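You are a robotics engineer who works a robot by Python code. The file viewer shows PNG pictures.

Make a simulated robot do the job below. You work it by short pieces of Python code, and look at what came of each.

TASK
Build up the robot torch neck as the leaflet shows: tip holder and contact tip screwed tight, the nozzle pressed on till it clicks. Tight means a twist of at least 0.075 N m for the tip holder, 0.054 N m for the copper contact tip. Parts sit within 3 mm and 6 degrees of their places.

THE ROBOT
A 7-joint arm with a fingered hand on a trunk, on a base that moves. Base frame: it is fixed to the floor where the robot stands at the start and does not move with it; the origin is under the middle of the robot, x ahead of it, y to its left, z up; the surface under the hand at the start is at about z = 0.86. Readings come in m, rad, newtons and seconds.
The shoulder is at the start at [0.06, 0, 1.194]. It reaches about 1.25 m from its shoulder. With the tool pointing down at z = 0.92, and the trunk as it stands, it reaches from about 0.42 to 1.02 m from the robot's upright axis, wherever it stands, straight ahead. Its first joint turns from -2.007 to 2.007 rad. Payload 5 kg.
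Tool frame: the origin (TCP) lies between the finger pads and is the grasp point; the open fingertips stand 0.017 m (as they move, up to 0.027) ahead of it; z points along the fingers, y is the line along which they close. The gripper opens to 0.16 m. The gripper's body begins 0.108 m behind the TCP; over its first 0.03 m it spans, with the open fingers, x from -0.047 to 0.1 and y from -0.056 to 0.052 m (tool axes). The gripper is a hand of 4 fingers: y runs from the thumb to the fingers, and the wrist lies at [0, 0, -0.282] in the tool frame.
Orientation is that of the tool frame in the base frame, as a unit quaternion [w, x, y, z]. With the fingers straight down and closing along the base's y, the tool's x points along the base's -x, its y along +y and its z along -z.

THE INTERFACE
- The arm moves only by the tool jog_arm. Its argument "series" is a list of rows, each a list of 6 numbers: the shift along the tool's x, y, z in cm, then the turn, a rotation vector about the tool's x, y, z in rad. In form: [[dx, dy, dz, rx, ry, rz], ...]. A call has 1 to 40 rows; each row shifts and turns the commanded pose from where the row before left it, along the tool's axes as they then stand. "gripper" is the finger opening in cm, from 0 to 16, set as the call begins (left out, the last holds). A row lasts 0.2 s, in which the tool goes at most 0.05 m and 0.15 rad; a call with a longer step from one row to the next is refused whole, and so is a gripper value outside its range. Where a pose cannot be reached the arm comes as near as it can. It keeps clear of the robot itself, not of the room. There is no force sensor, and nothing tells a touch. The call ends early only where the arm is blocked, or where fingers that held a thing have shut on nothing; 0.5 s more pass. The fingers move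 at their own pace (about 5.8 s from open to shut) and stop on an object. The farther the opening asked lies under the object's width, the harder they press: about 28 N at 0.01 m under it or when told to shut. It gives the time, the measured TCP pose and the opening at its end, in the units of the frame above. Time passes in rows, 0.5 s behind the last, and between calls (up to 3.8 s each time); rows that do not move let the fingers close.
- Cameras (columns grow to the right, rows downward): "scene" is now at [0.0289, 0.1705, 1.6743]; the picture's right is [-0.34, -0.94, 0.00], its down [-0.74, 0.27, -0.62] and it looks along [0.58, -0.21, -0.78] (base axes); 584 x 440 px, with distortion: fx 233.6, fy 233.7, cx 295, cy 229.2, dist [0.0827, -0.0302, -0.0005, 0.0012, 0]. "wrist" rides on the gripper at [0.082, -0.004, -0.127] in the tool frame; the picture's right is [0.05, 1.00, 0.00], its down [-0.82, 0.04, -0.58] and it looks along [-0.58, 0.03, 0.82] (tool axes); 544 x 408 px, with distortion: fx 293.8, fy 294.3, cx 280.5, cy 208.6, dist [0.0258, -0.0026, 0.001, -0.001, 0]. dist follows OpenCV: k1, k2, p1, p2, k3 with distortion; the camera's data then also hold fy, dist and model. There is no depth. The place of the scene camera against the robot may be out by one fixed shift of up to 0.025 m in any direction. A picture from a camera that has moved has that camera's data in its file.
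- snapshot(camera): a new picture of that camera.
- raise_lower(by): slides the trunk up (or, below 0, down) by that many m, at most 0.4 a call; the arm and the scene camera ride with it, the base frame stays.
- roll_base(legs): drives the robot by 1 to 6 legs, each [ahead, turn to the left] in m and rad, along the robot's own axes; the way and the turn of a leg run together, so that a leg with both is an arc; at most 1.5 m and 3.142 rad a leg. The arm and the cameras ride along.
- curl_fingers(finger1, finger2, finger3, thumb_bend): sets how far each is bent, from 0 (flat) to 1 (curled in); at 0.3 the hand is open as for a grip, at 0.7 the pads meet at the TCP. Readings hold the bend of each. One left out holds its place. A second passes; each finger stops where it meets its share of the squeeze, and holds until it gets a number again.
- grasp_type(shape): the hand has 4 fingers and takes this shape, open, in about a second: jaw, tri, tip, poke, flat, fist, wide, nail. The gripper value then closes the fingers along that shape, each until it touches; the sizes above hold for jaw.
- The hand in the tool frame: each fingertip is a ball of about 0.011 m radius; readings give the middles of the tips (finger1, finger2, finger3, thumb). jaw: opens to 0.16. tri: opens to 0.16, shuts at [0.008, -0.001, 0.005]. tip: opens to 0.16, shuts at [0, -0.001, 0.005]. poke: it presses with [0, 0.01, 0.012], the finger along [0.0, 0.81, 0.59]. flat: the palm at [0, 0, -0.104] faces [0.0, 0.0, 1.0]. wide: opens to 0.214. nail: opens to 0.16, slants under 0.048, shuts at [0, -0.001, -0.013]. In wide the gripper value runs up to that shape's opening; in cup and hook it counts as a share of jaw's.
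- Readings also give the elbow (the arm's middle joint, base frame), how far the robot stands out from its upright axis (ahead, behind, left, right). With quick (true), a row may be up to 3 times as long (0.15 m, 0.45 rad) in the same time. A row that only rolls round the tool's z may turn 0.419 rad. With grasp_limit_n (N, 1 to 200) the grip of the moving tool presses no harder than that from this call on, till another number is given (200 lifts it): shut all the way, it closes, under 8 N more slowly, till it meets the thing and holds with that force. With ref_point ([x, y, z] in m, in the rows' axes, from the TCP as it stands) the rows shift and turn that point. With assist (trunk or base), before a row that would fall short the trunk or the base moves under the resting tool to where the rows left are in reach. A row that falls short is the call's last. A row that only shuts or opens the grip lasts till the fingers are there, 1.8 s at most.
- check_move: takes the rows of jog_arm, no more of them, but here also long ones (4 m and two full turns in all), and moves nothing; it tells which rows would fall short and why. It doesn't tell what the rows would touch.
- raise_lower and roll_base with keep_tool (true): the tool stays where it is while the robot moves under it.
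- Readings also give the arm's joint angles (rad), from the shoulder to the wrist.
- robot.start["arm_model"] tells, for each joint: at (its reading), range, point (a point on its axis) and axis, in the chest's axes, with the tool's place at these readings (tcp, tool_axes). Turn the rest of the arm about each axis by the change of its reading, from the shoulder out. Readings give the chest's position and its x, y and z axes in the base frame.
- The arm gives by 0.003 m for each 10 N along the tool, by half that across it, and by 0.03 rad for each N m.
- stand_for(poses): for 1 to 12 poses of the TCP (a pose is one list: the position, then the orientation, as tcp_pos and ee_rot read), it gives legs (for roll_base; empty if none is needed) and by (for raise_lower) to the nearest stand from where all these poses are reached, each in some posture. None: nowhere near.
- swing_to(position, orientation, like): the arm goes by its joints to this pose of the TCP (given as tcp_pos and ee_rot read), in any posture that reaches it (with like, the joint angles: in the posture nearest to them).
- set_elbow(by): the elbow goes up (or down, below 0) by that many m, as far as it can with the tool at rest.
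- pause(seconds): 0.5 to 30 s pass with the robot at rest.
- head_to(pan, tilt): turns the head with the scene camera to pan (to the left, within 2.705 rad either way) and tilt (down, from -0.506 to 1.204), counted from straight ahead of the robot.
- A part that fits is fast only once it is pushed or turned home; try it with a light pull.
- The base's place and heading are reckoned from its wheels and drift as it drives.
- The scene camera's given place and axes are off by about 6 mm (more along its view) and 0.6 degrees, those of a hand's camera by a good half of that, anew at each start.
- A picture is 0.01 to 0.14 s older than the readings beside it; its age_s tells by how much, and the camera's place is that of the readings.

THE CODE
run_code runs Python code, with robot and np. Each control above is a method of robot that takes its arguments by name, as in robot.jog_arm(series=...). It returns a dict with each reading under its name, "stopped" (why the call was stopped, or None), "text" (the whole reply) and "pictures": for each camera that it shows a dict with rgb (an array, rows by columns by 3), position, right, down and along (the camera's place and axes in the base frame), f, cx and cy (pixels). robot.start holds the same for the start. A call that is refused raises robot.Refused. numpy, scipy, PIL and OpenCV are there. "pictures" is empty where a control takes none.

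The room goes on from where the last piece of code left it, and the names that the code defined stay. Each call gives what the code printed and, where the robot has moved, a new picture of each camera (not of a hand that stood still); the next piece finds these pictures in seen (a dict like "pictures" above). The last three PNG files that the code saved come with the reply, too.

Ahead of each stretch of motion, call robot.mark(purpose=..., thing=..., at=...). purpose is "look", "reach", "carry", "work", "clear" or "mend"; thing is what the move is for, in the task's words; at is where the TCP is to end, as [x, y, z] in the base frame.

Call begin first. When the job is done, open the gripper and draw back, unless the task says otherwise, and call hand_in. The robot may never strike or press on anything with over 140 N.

Request:
begin()

```text
The code runs in /workdir/runs/start0.
time: 0.0
tcp_pos: [0.665, -0.2878, 1.1636]
ee_rot: [0.0, 0.0, 1.0, 0.0]
width: 0.1599
shape: jaw
bend: [0.3, 0.3, 0.3, 0.3]
fingertips: [[0.0297, 0.0896, 0.0072], [-0.0002, 0.0901, 0.0067], [-0.0299, 0.0903, 0.007], [-0.0001, -0.0916, 0.0044]]
joint angles: [0.749, 0.454, 0.408, 1.649, -0.197, 1.08, -1.855]
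elbow: [0.2608, -0.1601, 1.627]
trunk travel left (down, up): [-0.549, 0.441]
robot x, y, heading: [0.0006, 0.001, -0.0]
stands out: [0.725, 0.31, 0.35, 0.396]
chest position: [-0.0001, 0.0002, 1.1931]
chest axes: [[1.0, 0.0, -0.0001], [0.0, 1.0, 0.0001], [0.0001, -0.0001, 1.0]]
head pan, tilt: [-0.351, 0.901]
at 0 s; pictures: scene, wrist
```

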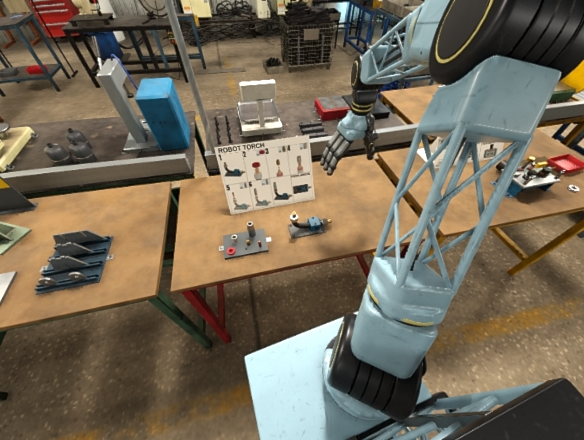

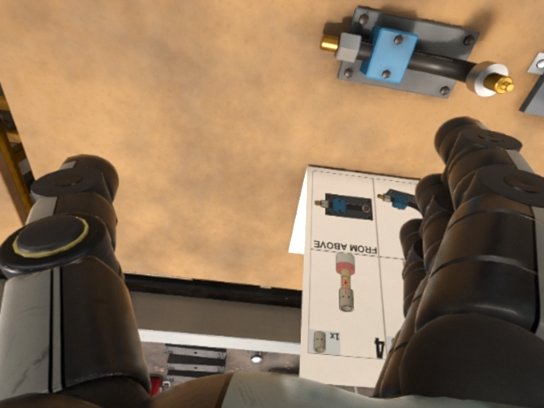

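```python
from PIL import Image
import cv2
s=robot.start
print(s.keys())
for k,v in s['pictures'].items():
    print(k,{a:(b if a!='rgb' else b.shape) for a,b in v.items()})
print(s['arm_model'])
def crop(p,box,sc,name):
    im=Image.fromarray(p['rgb'] if isinstance(p,dict) else p).crop(box)
    im=im.resize((int(im.width*sc),int(im.height*sc)),Image.LANCZOS); im.save(name)
crop(s['pictures']['scene'],(205,130,345,220),8,'a.png')
crop(s['pictures']['scene'],(205,195,345,275),8,'b.png')
```

```text
dict_keys(['stopped', 'text', 'time', 'tcp_pos', 'ee_rot', 'width', 'shape', 'bend', 'fingertips', 'joint angles', 'elbow', 'trunk travel left (down, up)', 'robot x, y, heading', 'stands out', 'chest position', 'chest axes', 'head pan, tilt', 'pictures', 'arm_model'])
scene {'position': array([0.0289, 0.1705, 1.6743]), 'right': array([-0.3445, -0.9388,  0.    ]), 'down': array([-0.7363,  0.2702, -0.6204]), 'along': array([ 0.5825, -0.2137, -0.7843]), 'f': 233.6, 'cx': 295.0, 'cy': 229.2, 'fy': 233.7, 'dist': array([ 0.0827, -0.0302, -0.0005,  0.0012,  0.    ]), 'model': 'radial', 'age_s': 0.049, 'rgb': (440, 584, 3)}
wrist {'position': array([ 0.5823, -0.2932,  1.2909]), 'right': array([-0.051 ,  0.9987,  0.0014]), 'down': array([0.8161, 0.0409, 0.5765]), 'along': array([ 0.5757,  0.0305, -0.8171]), 'f': 293.8, 'cx': 280.5, 'cy': 208.6, 'fy': 294.3, 'dist': array([ 0.0258, -0.0026,  0.001 , -0.001 ,  0.    ]), 'model': 'radial', 'age_s': 0.05, 'rgb': (408, 544, 3)}
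{'at': [0.7491, 0.45326, 0.40806, 1.64951, -0.19757, 1.07984, -1.85511], 'range': [[-1.95477, 1.95477], [-0.31416, 2.70526], [-2.56563, 2.56563], [0.03491, 2.56563], [-2.86234, 2.86234], [-2.00713, 2.00713], [-3.00197, 3.00197]], 'point': [[0.0599, 0.0001, -0.0999], [0.0599, 0.0001, 0.0001], [0.1079, -0.0446, 0.1347], [0.2577, -0.1605, 0.4315], [0.3994, -0.2106, 0.3994], [0.6647, -0.288, 0.2517], [0.6647, -0.288, 0.1817]], 'axis': [[0.0001, -0.0001, -1.0], [0.6809, 0.7324, 0.0], [0.3206, -0.2981, 0.8991], [0.3637, 0.9152, 0.1737], [0.8467, -0.247, -0.4713], [0.2804, 0.9599, 0.0007], [0.0004, 0.0006, -1.0]], 'slides': [False, False, False, False, False, False, False], 'tcp': [0.6648, -0.2879, -0.03], 'tool_axes': [[-1.0, -0.0001, -0.0004], [-0.0001, 1.0, 0.0006], [0.0004, 0.0006, -1.0]]}
at 0 s; pictures: a.png, b.png
```

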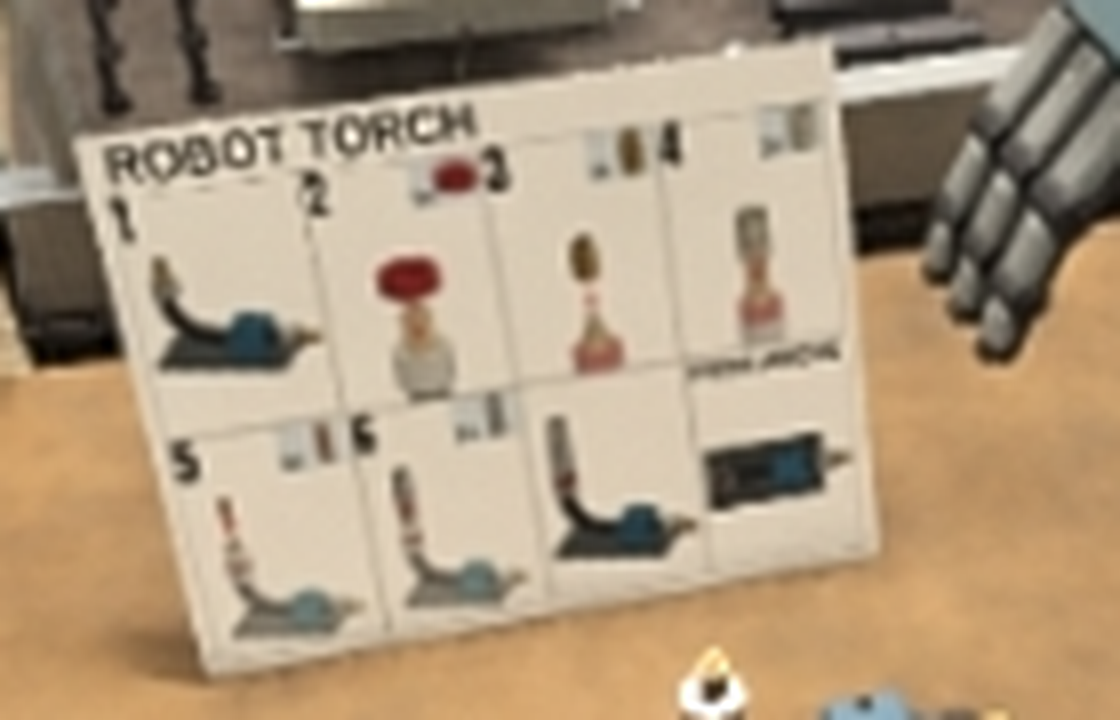

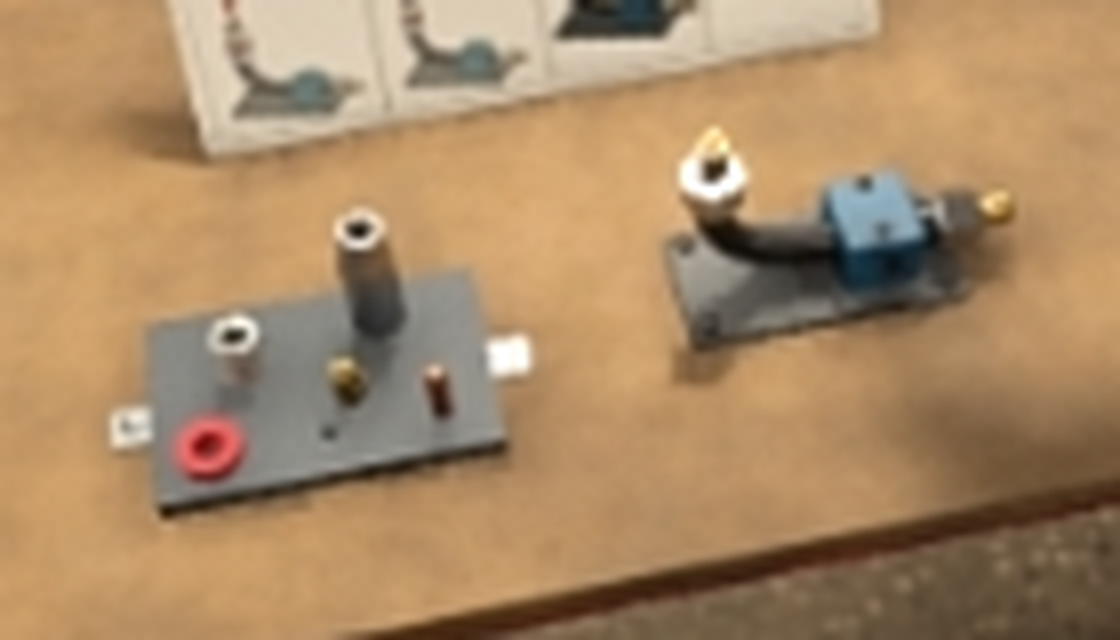

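```python
from scipy.spatial.transform import Rotation as Rot
def K(p): return np.array([[p['f'],0,p['cx']],[0,p['fy'],p['cy']],[0,0,1.]])
def Rc(p): return np.stack([p['right'],p['down'],p['along']],1)
def ray(p,uv):
    n=cv2.undistortPoints(np.array([[uv]],float),K(p),p['dist'])[0,0]
    d=Rc(p)@np.array([n[0],n[1],1]); return d/np.linalg.norm(d)
def onz(p,uv,z):
    d=ray(p,uv); return p['position']+d*(z-p['position'][2])/d[2]
def proj(p,X):
    X=np.atleast_2d(np.array(X,float)); c=(X-p['position'])@np.linalg.inv(Rc(p)).T
    return cv2.projectPoints(c,np.zeros(3),np.zeros(3),K(p),p['dist'])[0][:,0].squeeze()
def tri(obs):
    A=np.zeros((3,3));b=np.zeros(3)
    for p,uv in obs:
        d=ray(p,uv);M=np.eye(3)-np.outer(d,d);A+=M;b+=M@p['position']
    X=np.linalg.solve(A,b)
    return X,[np.round(proj(p,X)-uv,2) for p,uv in obs]
np.set_printoptions(precision=4,suppress=True)
S0=s['pictures']['scene'];W0=s['pictures']['wrist']
crop(W0,(310,0,544,130),5,'a.png')
im=Image.fromarray(W0['rgb']).crop((280,150,440,390)).rotate(180);im.resize((800,1200),Image.LANCZOS).save('b.png')
def c2(x,y,box,sc): return (box[0]+x/sc-0.5,box[1]+y/sc-0.5)
b=(205,195)
print('neck top',tri([(S0,c2(712,138,b,8)),(W0,(508,87))]))
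print('screw',tri([(S0,c2(866,184,b,8)),(W0,(385.5,74))]))
print('screw',tri([(S0,c2(882,228,b,8)),(W0,(398,40))]))
print('screw',tri([(S0,c2(685,245,b,8)),(W0,(445,91))]))
print('screw',tri([(S0,c2(706,324,b,8)),(W0,(469,41))]))
for n,xy in dict(red=(210,445),dif=(237,385),hold=(348,395),tip=(440,410),noz=(378,320),hole=(330,432),l1=(210,155),l2=(880,35)).items():
    print(n,onz(S0,c2(*xy,b,8),0.87))
```

```text
neck top (array([ 0.6465, -0.0497,  0.9614]), [array([0.04, 0.05]), array([0.1 , 0.23])])
screw (array([ 0.6571, -0.1487,  0.8726]), [array([0.57, 0.4 ]), array([1.22, 2.14])])
screw (array([ 0.6192, -0.1437,  0.8771]), [array([0.94, 0.58]), array([2.06, 3.55])])
screw (array([ 0.6805, -0.0452,  0.8366]), [array([0.15, 0.14]), array([0.28, 0.58])])
screw (array([ 0.6182, -0.0376,  0.8396]), [array([0.54, 0.43]), array([1.04, 2.11])])
red [0.6144 0.2348 0.87  ]
dif [0.6468 0.2149 0.87  ]
hold [0.6205 0.1623 0.87  ]
tip [0.5948 0.1198 0.87  ]
noz [0.6631 0.1361 0.87  ]
hole [0.6011 0.1761 0.87  ]
l1 [0.8125 0.1981 0.87  ]
l2 [ 0.7705 -0.2029  0.87  ]
at 0 s; pictures: a.png, b.png
```

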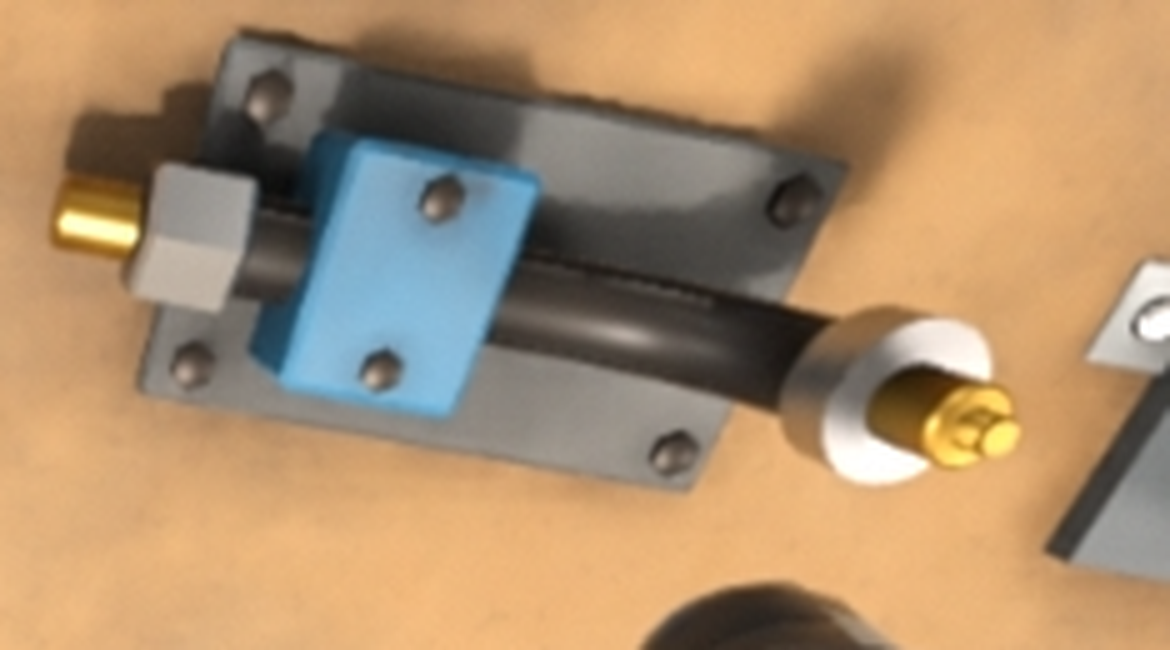

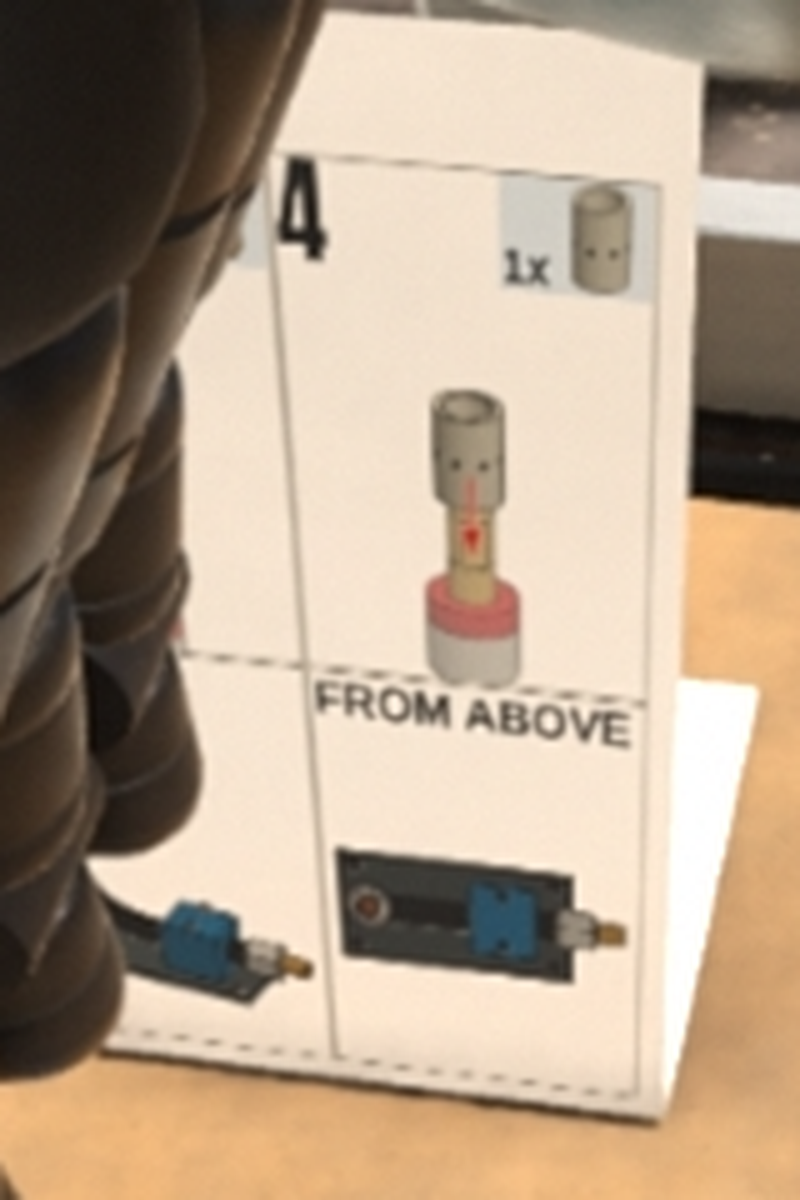

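```python
def q2R(q): return Rot.from_quat([q[1],q[2],q[3],q[0]]).as_matrix()
def R2q(R):
    q=Rot.from_matrix(R).as_quat(); return [q[3],q[0],q[1],q[2]]
R0=q2R([0,0,1,0])
def Ryaw(a): return Rot.from_euler('z',a).as_matrix()@R0
cmd={'p':np.array(s['tcp_pos'],float),'R':R0.copy()}
LOG=[]
def rows_for(way,p,R,v=0.04,w=0.12,ease=True):
    rows=[]
    for wp in way:
        p1=np.array(wp[0],float);R1=R if wp[1] is None else wp[1]
        vv=wp[2] if len(wp)>2 else v
        ww=wp[3] if len(wp)>3 else w
        rv=Rot.from_matrix(R.T@R1).as_rotvec()
        n=max(1,int(np.ceil(max(np.linalg.norm(p1-p)/vv,np.linalg.norm(rv)/ww)-1e-9)))
        pa,Ra=p.copy(),R.copy()
        for i in range(1,n+1):
            pn=pa+(p1-pa)*i/n;Rn=Ra@Rot.from_rotvec(rv*i/n).as_matrix()
            rows.append([float(x) for x in list(R.T@(pn-p)*100)+list(Rot.from_matrix(R.T@Rn).as_rotvec())])
            p,R=pn,Rn
    return rows,p,R
def rep(r):
    Rm=q2R(r['ee_rot'])
    print('t',r['time'],'stop',r['stopped'],'tcp',np.array(r['tcp_pos']),'err mm',np.round((np.array(r['tcp_pos'])-cmd['p'])*1000,1),'rot err',np.round(Rot.from_matrix(Rm@cmd['R'].T).as_rotvec(),4),'w',r['width'],'q',r['joint angles'])
def go(way,gripper=None,v=0.04,w=0.12,hold=0,**kw):
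    rows,p,R=rows_for(way,cmd['p'],cmd['R'],v,w)
    rows+= [[0.]*6]*hold
    if gripper is not None: kw['gripper']=gripper
    r=robot.jog_arm(series=rows,**kw)
    cmd['p'],cmd['R']=p,R
    LOG.append(r);print('#',len(LOG)-1,end=' ');rep(r)
    return r
robot.mark(purpose='reach',thing='red insulating ring',at=[0.614,0.235,0.89])
r1=go([([0.65,-0.11,1.16],None)])
print(r1['pictures'].keys())
r2=go([([0.638,0.02,1.15],None)])
r3=go([([0.625,0.13,1.11],None)])
for n,r in zip('abc',(r1,r2,r3)):
    if 'wrist' in r['pictures']:
        Image.fromarray(r['pictures']['wrist']['rgb']).rotate(180).resize((1360,1020),Image.LANCZOS).save(n+'.png')
```

```text
# 0 t 1.5 stop None tcp [ 0.6499 -0.1087  1.1603] err mm [-0.1  1.3  0.3] rot err [-0.002 -0.004  0.   ] w 0.1599 q [0.56, 0.33, 0.464, 1.847, -0.176, 1.004, -1.593]
dict_keys([])
# 1 t 2.8 stop None tcp [0.6361 0.0203 1.1498] err mm [-1.9  0.3 -0.2] rot err [-0.002 -0.002  0.   ] w 0.1599 q [0.391, 0.305, 0.508, 1.913, -0.183, 0.967, -1.368]
# 2 t 3.8 stop None tcp [0.625  0.1308 1.1099] err mm [ 0.   0.8 -0.1] rot err [-0.002 -0.002 -0.002] w 0.1599 q [0.208, 0.36, 0.527, 1.946, -0.234, 0.895, -1.131]
at 4 s; pictures: scene, wrist
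```

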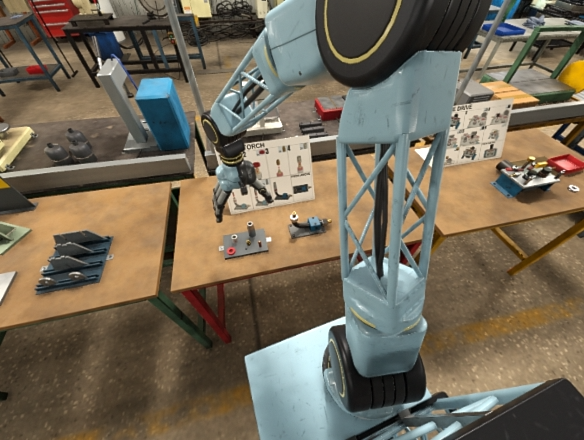

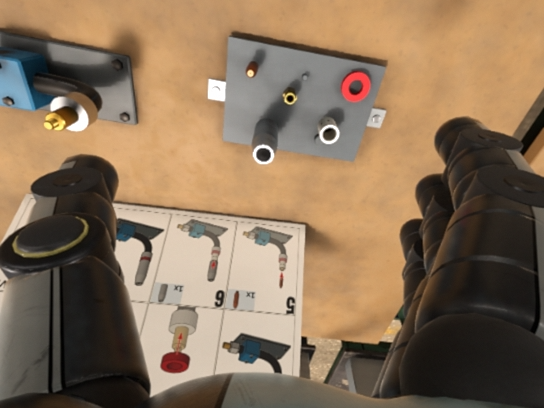

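```python
def snap(c='wrist'):
    r=robot.snapshot(camera=c);p=r['pictures'][c];p['r']={k:v for k,v in r.items() if k!='pictures'};return p
W1=snap();print(W1['r']);print({k:v for k,v in W1.items() if k not in('rgb','r')})
crop(W1,(200,20,400,175),6,'a.png')
crop(W1,(0,25,150,145),7,'c.png')
im=Image.fromarray(W1['rgb']).crop((110,195,320,385)).rotate(180);im.resize((1260,1140),Image.LANCZOS).save('b.png')
```

```text
{'stopped': None, 'text': 'taken', 'taken': ''}
{'position': array([0.5425, 0.1257, 1.2374]), 'right': array([-0.0503,  0.9987, -0.0038]), 'down': array([0.8155, 0.0432, 0.5771]), 'along': array([ 0.5766,  0.0259, -0.8167]), 'f': 293.8, 'cx': 280.5, 'cy': 208.6, 'fy': 294.3, 'dist': array([ 0.0258, -0.0026,  0.001 , -0.001 ,  0.    ]), 'model': 'radial', 'age_s': 0.023}
at 4 s; pictures: a.png, c.png, b.png
```

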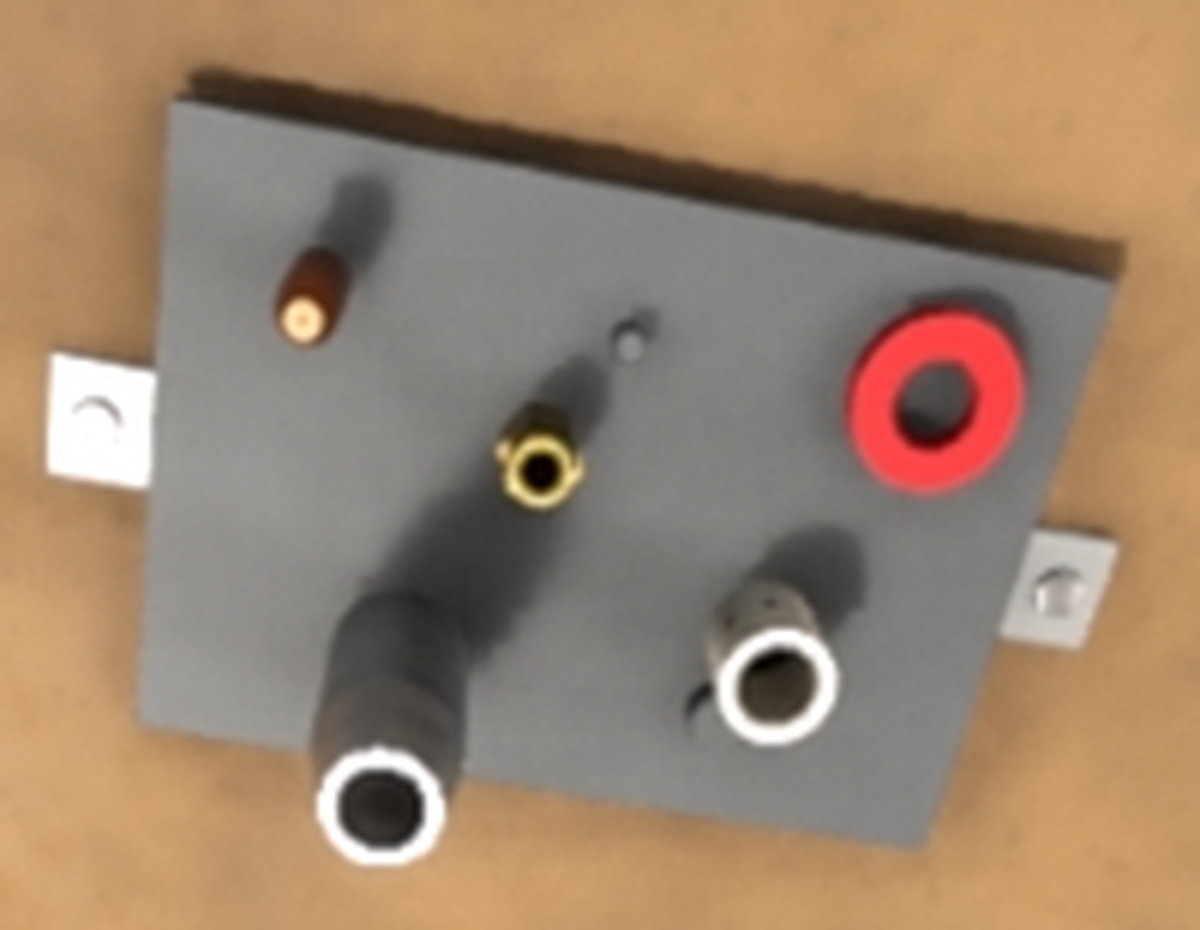

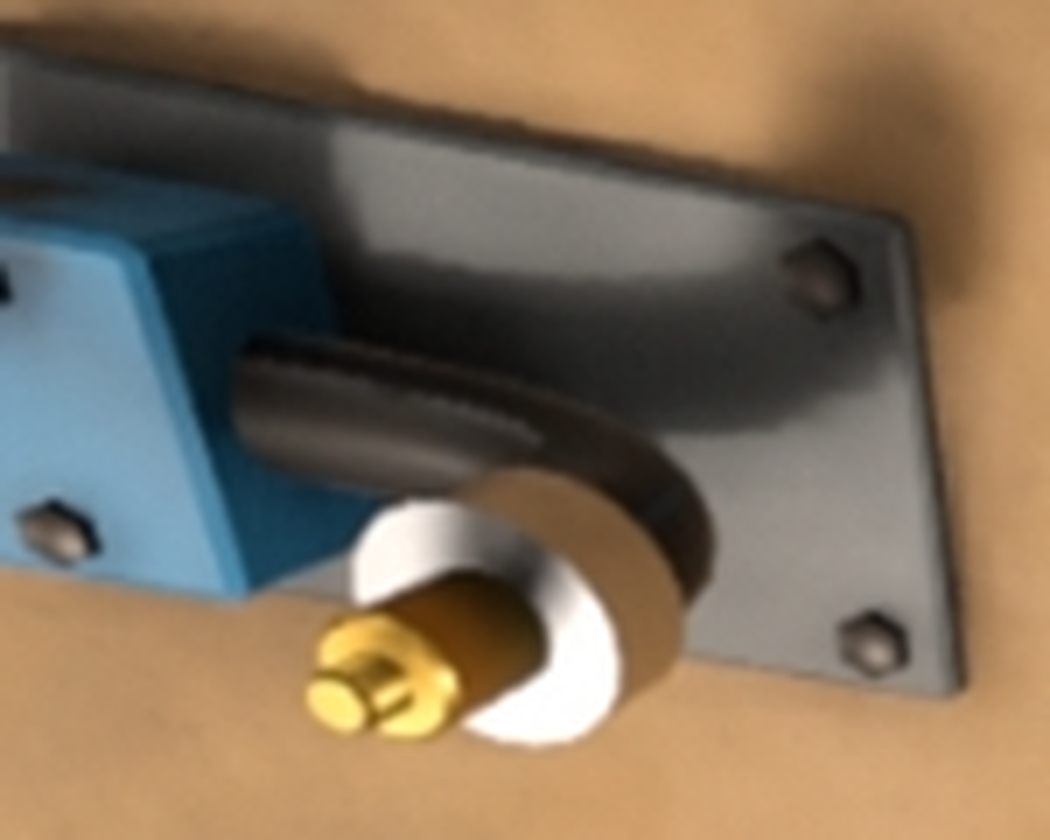

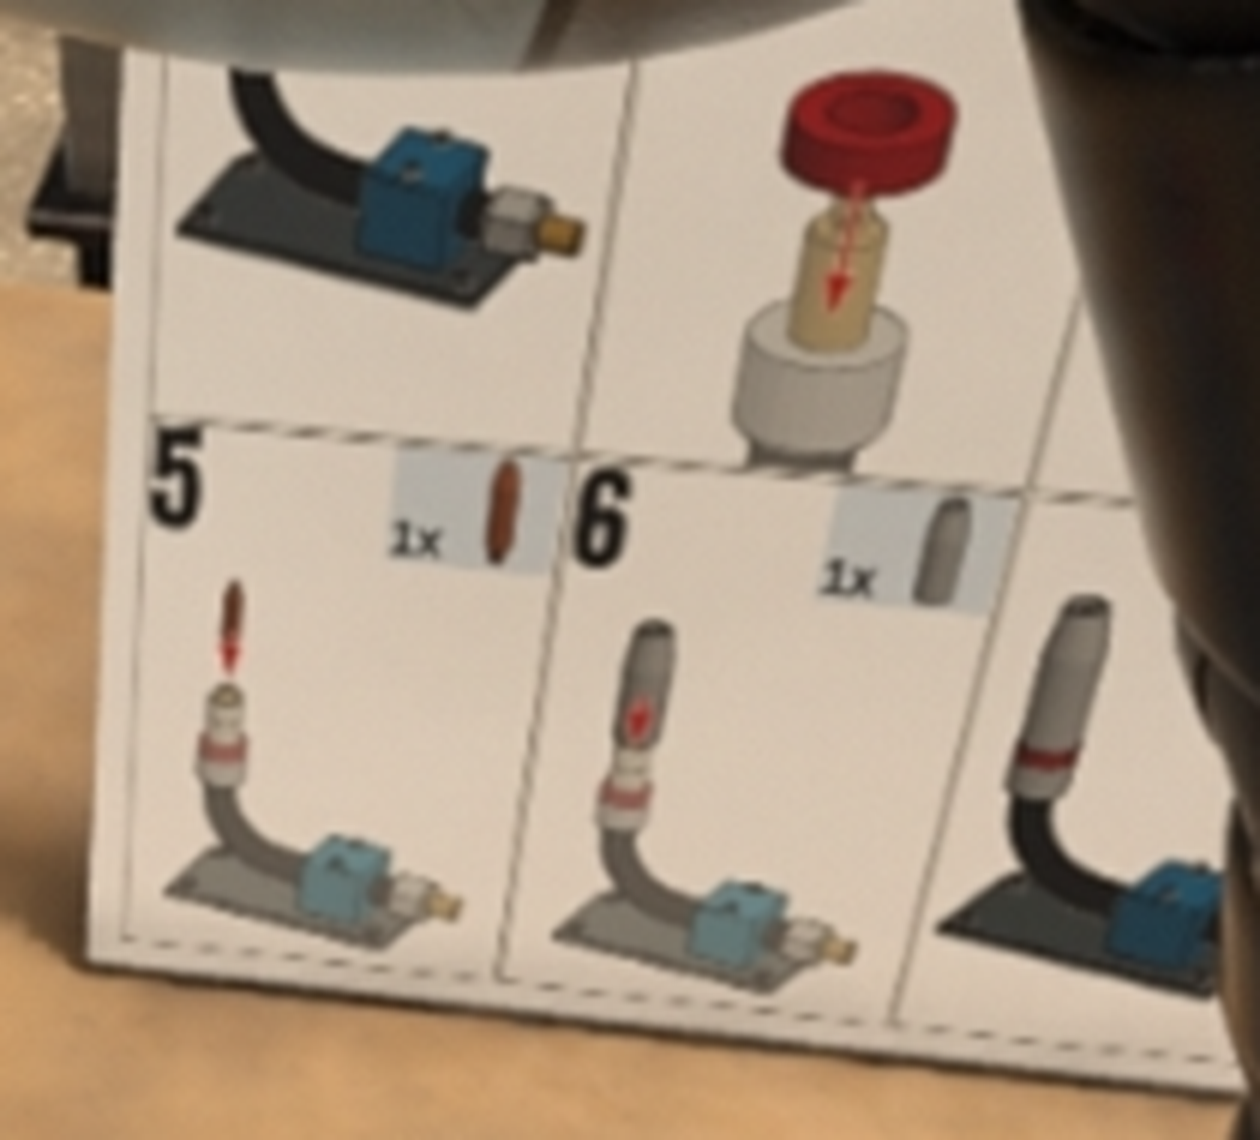

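```python
a0=lambda x,y:c2(x,y,(310,0),5); a1=lambda x,y:c2(x,y,(0,25),7); p1=lambda x,y:c2(x,y,(200,20),6); s0=lambda x,y:c2(x,y,(205,195),8)
pairs=dict(stud=(a0(998,436),a1(338,703)),core=(a0(965,424),a1(387,677)),collar=(a0(907,402),a1(487,622)),sA=(a0(675,453),a1(873,643)),sB=(a0(793,201),a1(822,279)),sC=(a0(380,371),a1(58,531)),tab=(a0(1155,320),p1(96,421)),corner=(a0(1070,562),p1(137,722)))
for k,(u,v) in pairs.items(): print(k,tri([(W0,u),(W1,v)]))
for k,(u,v) in dict(red=(s0(210,443),p1(936,405)),dif=(s0(234,334),p1(776,686)),hold=(s0(343,368),p1(541,470)),tip=(s0(435,373),p1(302,319)),noz=(s0(359,229),p1(381,806)),peg=(s0(329,428),p1(630,344)),tab=(s0(510,356),p1(96,421)),c=(s0(468,268),p1(137,722)),c2=(s0(147,325),p1(922,848)),c3=(s0(160,508),p1(1113,282)),c4=(s0(507,440),p1(172,97))).items():
    print(k,tri([(S0,u),(W1,v)]))
```

```text
stud (array([ 0.641 , -0.0689,  0.9886]), [array([-0.06,  0.32]), array([-0.12, -0.35])])
core (array([ 0.641 , -0.0692,  0.9788]), [array([-0.07,  0.4 ]), array([-0.14, -0.43])])
collar (array([ 0.6408, -0.0687,  0.9582]), [array([-0.01,  0.06]), array([-0.02, -0.06])])
sA (array([ 0.6719, -0.0646,  0.8689]), [array([-0.02,  0.17]), array([-0.05, -0.18])])
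sB (array([ 0.6128, -0.0577,  0.8682]), [array([-0.07,  0.33]), array([-0.1 , -0.35])])
sC (array([ 0.6483, -0.163 ,  0.9078]), [array([-0.01,  0.11]), array([-0.05, -0.11])])
tab (array([0.6355, 0.0502, 0.8625]), [array([ 0.03, -0.11]), array([0.02, 0.12])])
corner (array([0.6956, 0.0556, 0.87  ]), [array([-0.01,  0.08]), array([-0.01, -0.09])])
red (array([0.6298, 0.23  , 0.8456]), [array([1.74, 0.22]), array([5.05, 2.43])])
dif (array([0.6889, 0.2039, 0.8547]), [array([1.75, 0.22]), array([4.92, 2.31])])
hold (array([0.6406, 0.1506, 0.8651]), [array([ 2.44, -0.39]), array([8.22, 1.48])])
tip (array([0.6093, 0.1056, 0.8845]), [array([ 2.66, -1.04]), array([10.61, -0.08])])
noz (array([0.6936, 0.122 , 0.9109]), [array([ 2.52, -0.73]), array([9.12, 0.38])])
peg (array([0.6205, 0.1671, 0.8436]), [array([ 2.22, -0.25]), array([7.21, 1.71])])
tab (array([0.6359, 0.0607, 0.8484]), [array([ 2.59, -1.61]), array([10.52, -1.9 ])])
c (array([0.697 , 0.0667, 0.8572]), [array([ 2.53, -1.68]), array([ 9.86, -2.36])])
c2 (array([0.747 , 0.254 , 0.8121]), [array([1.01, 0.36]), array([2.34, 1.79])])
c3 (array([0.6064, 0.2632, 0.8352]), [array([1.49, 0.27]), array([4.24, 2.34])])
c4 (array([0.5778, 0.0792, 0.8543]), [array([ 2.53, -1.25]), array([10.51, -0.66])])
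at 4 s; pictures: none, as the robot has not moved
```

```python
def circ(c,r,n=72,ax=None):
    t=np.linspace(0,2*np.pi,n);P=np.stack([r*np.cos(t),r*np.sin(t),0*t],1)
    if ax is not None: P=P@ax.T
    return np.array(c)+P
def ov(p,box,sc,name,curves=(),pts=(),gamma=1.0):
    a=p['rgb']
    if gamma!=1: a=(255*(a/255.)**gamma).astype(np.uint8)
    im=Image.fromarray(a).crop(box);im=np.array(im.resize((int(im.width*sc),int(im.height*sc)),Image.BICUBIC))
    f=lambda X:((np.atleast_2d(proj(p,X))+0.5-np.array(box[:2]))*sc)
    for C in curves: cv2.polylines(im,[np.round(f(C)*16).astype(np.int32)],False,(0,255,0),1,cv2.LINE_AA,4)
    for X in pts:
        u=f(X)[0];cv2.drawMarker(im,(int(u[0]),int(u[1])),(0,255,255),cv2.MARKER_CROSS,12,1)
    if name: Image.fromarray(im).save(name)
    return im
def fitcirc(P):
    A=np.c_[2*P[:,:2],np.ones(len(P))];x=np.linalg.lstsq(A,(P[:,:2]**2).sum(1),rcond=None)[0]
    return x[:2],np.sqrt(x[2]+x[0]**2+x[1]**2)
def redmask(p,sc=4):
    a=cv2.resize(p['rgb'],None,fx=sc,fy=sc,interpolation=cv2.INTER_CUBIC).astype(int)
    return ((a[...,0]>170)&(a[...,0]-a[...,1]>95)&(a[...,0]-a[...,2]>95)&(abs(a[...,1]-a[...,2])<25)).astype(np.uint8)
m=redmask(W1);cs,_=cv2.findContours(m,cv2.RETR_LIST,cv2.CHAIN_APPROX_NONE)
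for c in cs:
    if len(c)>100:
        P=np.array([onz(W1,(u+0.5)/4-0.5,0.879) for u in c[::3,0]]);print(fitcirc(P))
for k,u in dict(dif=(760,632),hold=(541,438),tip=(320,280),noz=(396,660),peg=(630,335),c1=(137,722),c2=(922,848),c3=(1113,282),c4=(172,97)).items(): print(k,onz(W1,p1(*u),0.87))
N=np.array([0.641,-0.069])
cur=[circ([*N,0.9582],0.015),circ([*N,0.9582],0.007),circ([*N,0.9788],0.007),circ([*N,0.9886],0.003),circ([*N,0.940],0.015)]
ov(W1,(30,80,110,145),12,'a.png',cur);ov(W0,(455,50,535,115),12,'b.png',cur)
```

```text
(array([0.6202, 0.2146]), np.float64(0.008157493140135943))
(array([0.62  , 0.2147]), np.float64(0.016017708423380454))
dif [0.6687 0.1889 0.87  ]
hold [0.632  0.1398 0.87  ]
tip [0.6058 0.0961 0.87  ]
noz [0.6787 0.1119 0.87  ]
peg [0.6123 0.1557 0.87  ]
c1 [0.6957 0.0556 0.87  ]
c2 [0.7167 0.2328 0.87  ]
c3 [0.5987 0.2459 0.87  ]
c4 [0.5776 0.0698 0.87  ]
at 4 s; pictures: a.png, b.png
```

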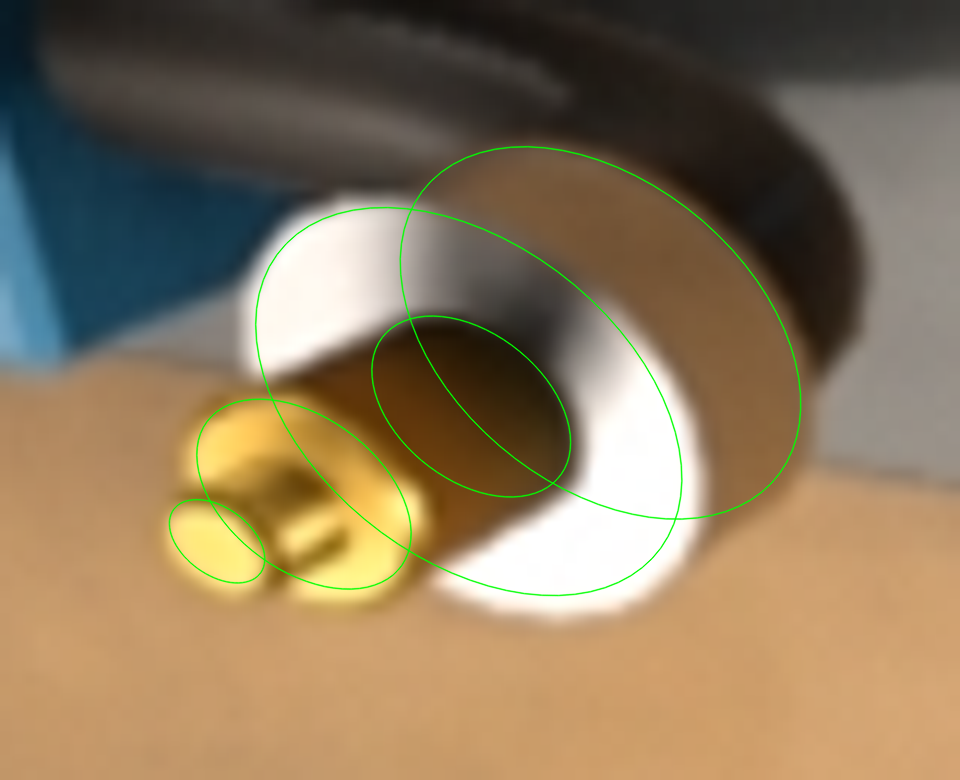

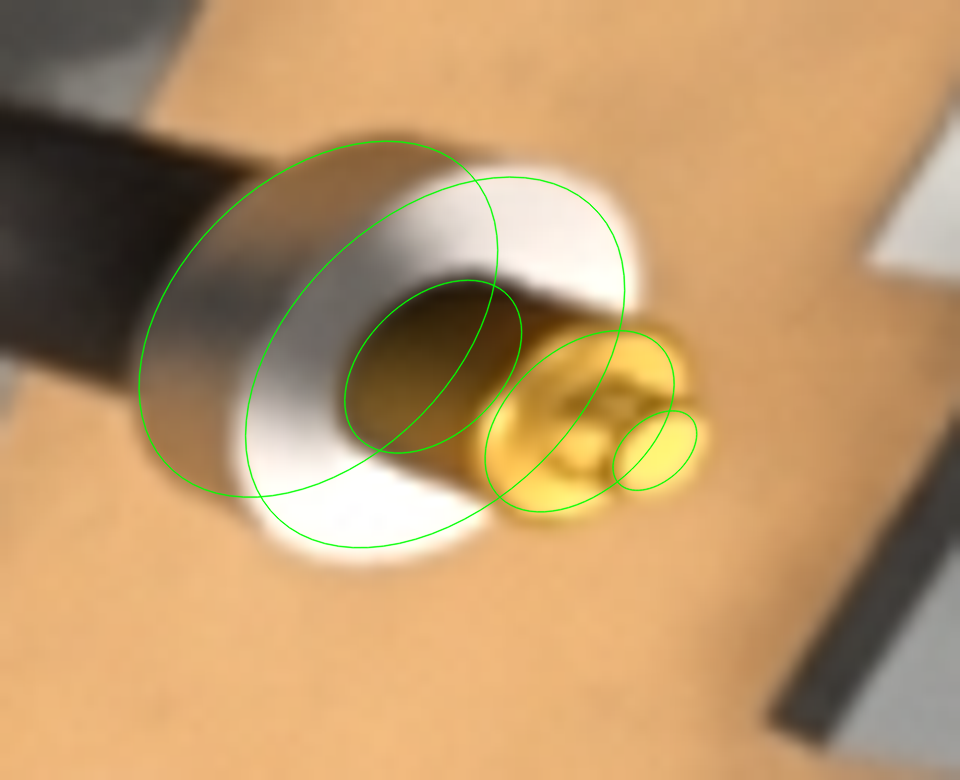

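```python
robot.mark(purpose='reach',thing='red insulating ring',at=[0.620,0.2147,0.893])
r=robot.grasp_type(shape='tip');print(r['text'])
r=go([([0.621,0.205,1.0],None,0.016),([0.620,0.2147,0.935],None,0.008)],gripper=4.8)
print(r['text'])
W2=snap();W2['r']=r;W1['r']=r3;W0['r']=s
crop(W2,(0,0,544,408),2.5,'a.png')
```

```text
time: 4.7
tcp_pos: [0.6246, 0.131, 1.1094]
ee_rot: [0.0, 0.0, 1.0, 0.0]
width: 0.1599
shape: tip
bend: [0.04, 0.3, 0.04, 0.26]
fingertips: [[0.0298, 0.1217, -0.0134], [-0.0007, 0.0899, 0.0059], [-0.0298, 0.122, -0.0128], [0.0005, -0.0933, 0.0047]]
joint angles: [0.211, 0.361, 0.529, 1.946, -0.229, 0.894, -1.138]
elbow: [0.2723, -0.0236, 1.6479]
trunk travel left (down, up): [-0.549, 0.441]
robot x, y, heading: [0.0006, 0.001, -0.0]
stands out: [0.691, 0.31, 0.35, 0.35]
chest position: [-0.0001, 0.0004, 1.1931]
chest axes: [[1.0, 0.0001, -0.0001], [-0.0001, 1.0, -0.0001], [0.0001, 0.0001, 1.0]]
head pan, tilt: [-0.353, 0.901]
# 3 t 8.8 stop None tcp [0.6216 0.2162 0.9352] err mm [1.6 1.5 0.2] rot err [0. 0. 0.] w 0.0487 q [-0.035, 0.639, 0.417, 1.977, -0.433, 0.613, -0.834]
time: 8.8
tcp_pos: [0.6216, 0.2162, 0.9352]
ee_rot: [0.0, 0.0, 1.0, 0.0]
width: 0.0487
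shape: tip
bend: [0.01, 0.58, 0.01, 0.58]
fingertips: [[0.0298, 0.1249, -0.015], [0.0004, 0.0345, 0.0056], [-0.0287, 0.1247, -0.0151], [0.0001, -0.0369, 0.0039]]
joint angles: [-0.035, 0.639, 0.417, 1.977, -0.433, 0.613, -0.834]
elbow: [0.3906, 0.0299, 1.5719]
joints allow a turn about the tool's z of: [5.061, -2.793]
trunk travel left (down, up): [-0.549, 0.441]
robot x, y, heading: [0.0006, 0.001, -0.0]
stands out: [0.69, 0.31, 0.355, 0.35]
chest position: [0.0, 0.0005, 1.1934]
chest axes: [[1.0, 0.0, -0.0001], [0.0, 1.0, -0.0002], [0.0001, 0.0002, 1.0]]
head pan, tilt: [-0.351, 0.901]
at 9 s; pictures: scene, wrist, a.png
```

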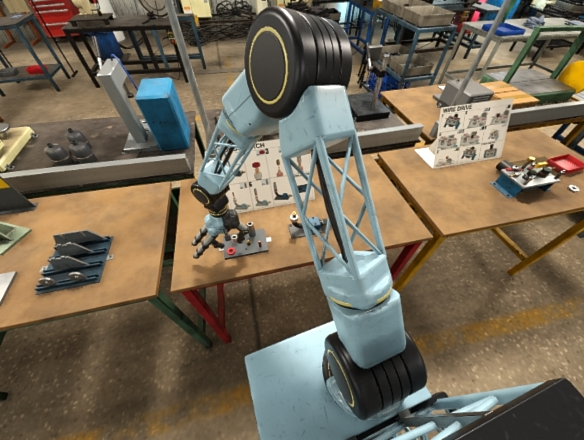

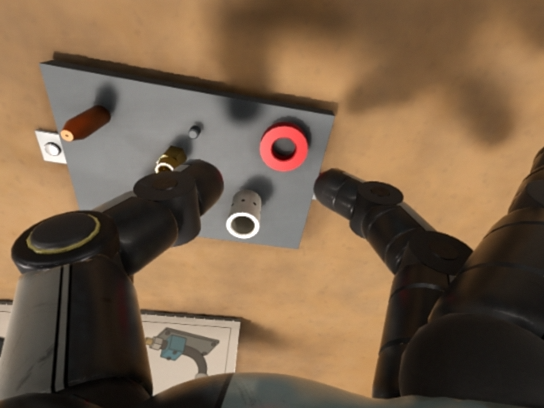

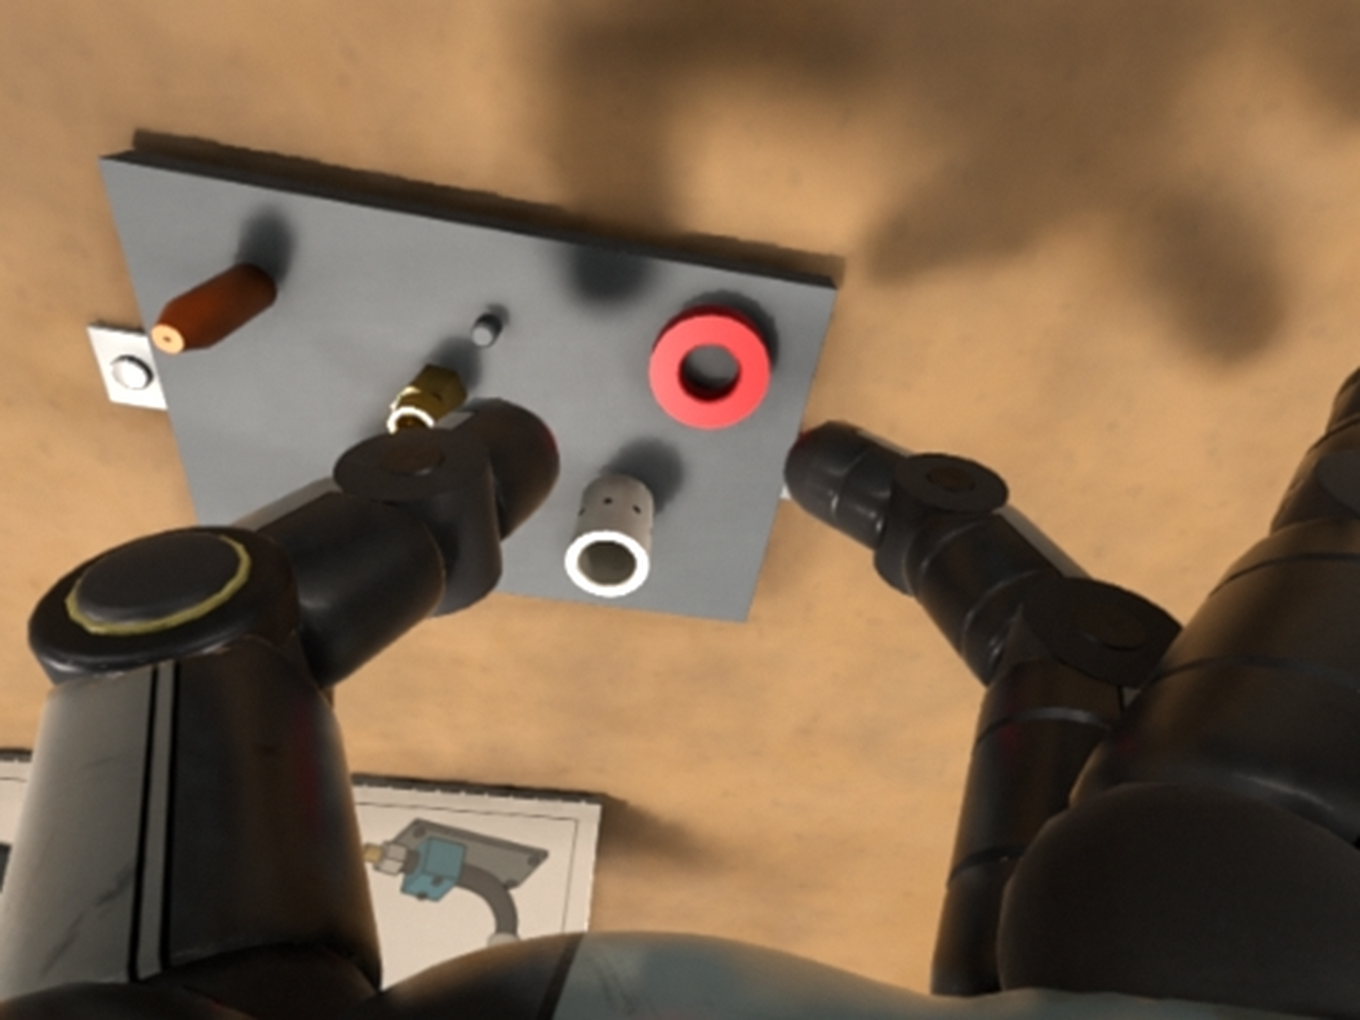

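```python
for W in (W0,W1,W2):
    r=W['r'];R=q2R(r['ee_rot']);print(R.T@(W['position']-r['tcp_pos']),R.T@W['right'],R.T@W['along'])
def ballcurve(p,c,r):
    d=c-p['position'];L=np.linalg.norm(d);d=d/L;a=np.cross(d,[0,0,1]);a/=np.linalg.norm(a);b=np.cross(d,a)
    return circ(c-d*r*r/L,r*np.sqrt(1-r*r/L/L),ax=np.stack([a,b,d],1))
r=W2['r'];R=q2R(r['ee_rot']);tips=np.array(r['tcp_pos'])+np.array(r['fingertips'])@R.T
ov(W2,(160,110,370,250),6,'a.png',[ballcurve(W2,tips[1],0.011),ballcurve(W2,tips[3],0.013)],gamma=0.7)
ov(W2,(30,50,220,190),7,'b.png',gamma=0.7)
```

```text
[ 0.0827 -0.0054 -0.1273] [ 0.051   0.9987 -0.0014] [-0.5757  0.0305  0.8171]
[ 0.0822 -0.0055 -0.1277] [0.0523 0.9986 0.0017] [-0.5749  0.0287  0.8178]
[ 0.0838 -0.0058 -0.1268] [ 0.0526  0.9986 -0.0014] [-0.5762  0.0315  0.8167]
at 9 s; pictures: a.png, b.png
```

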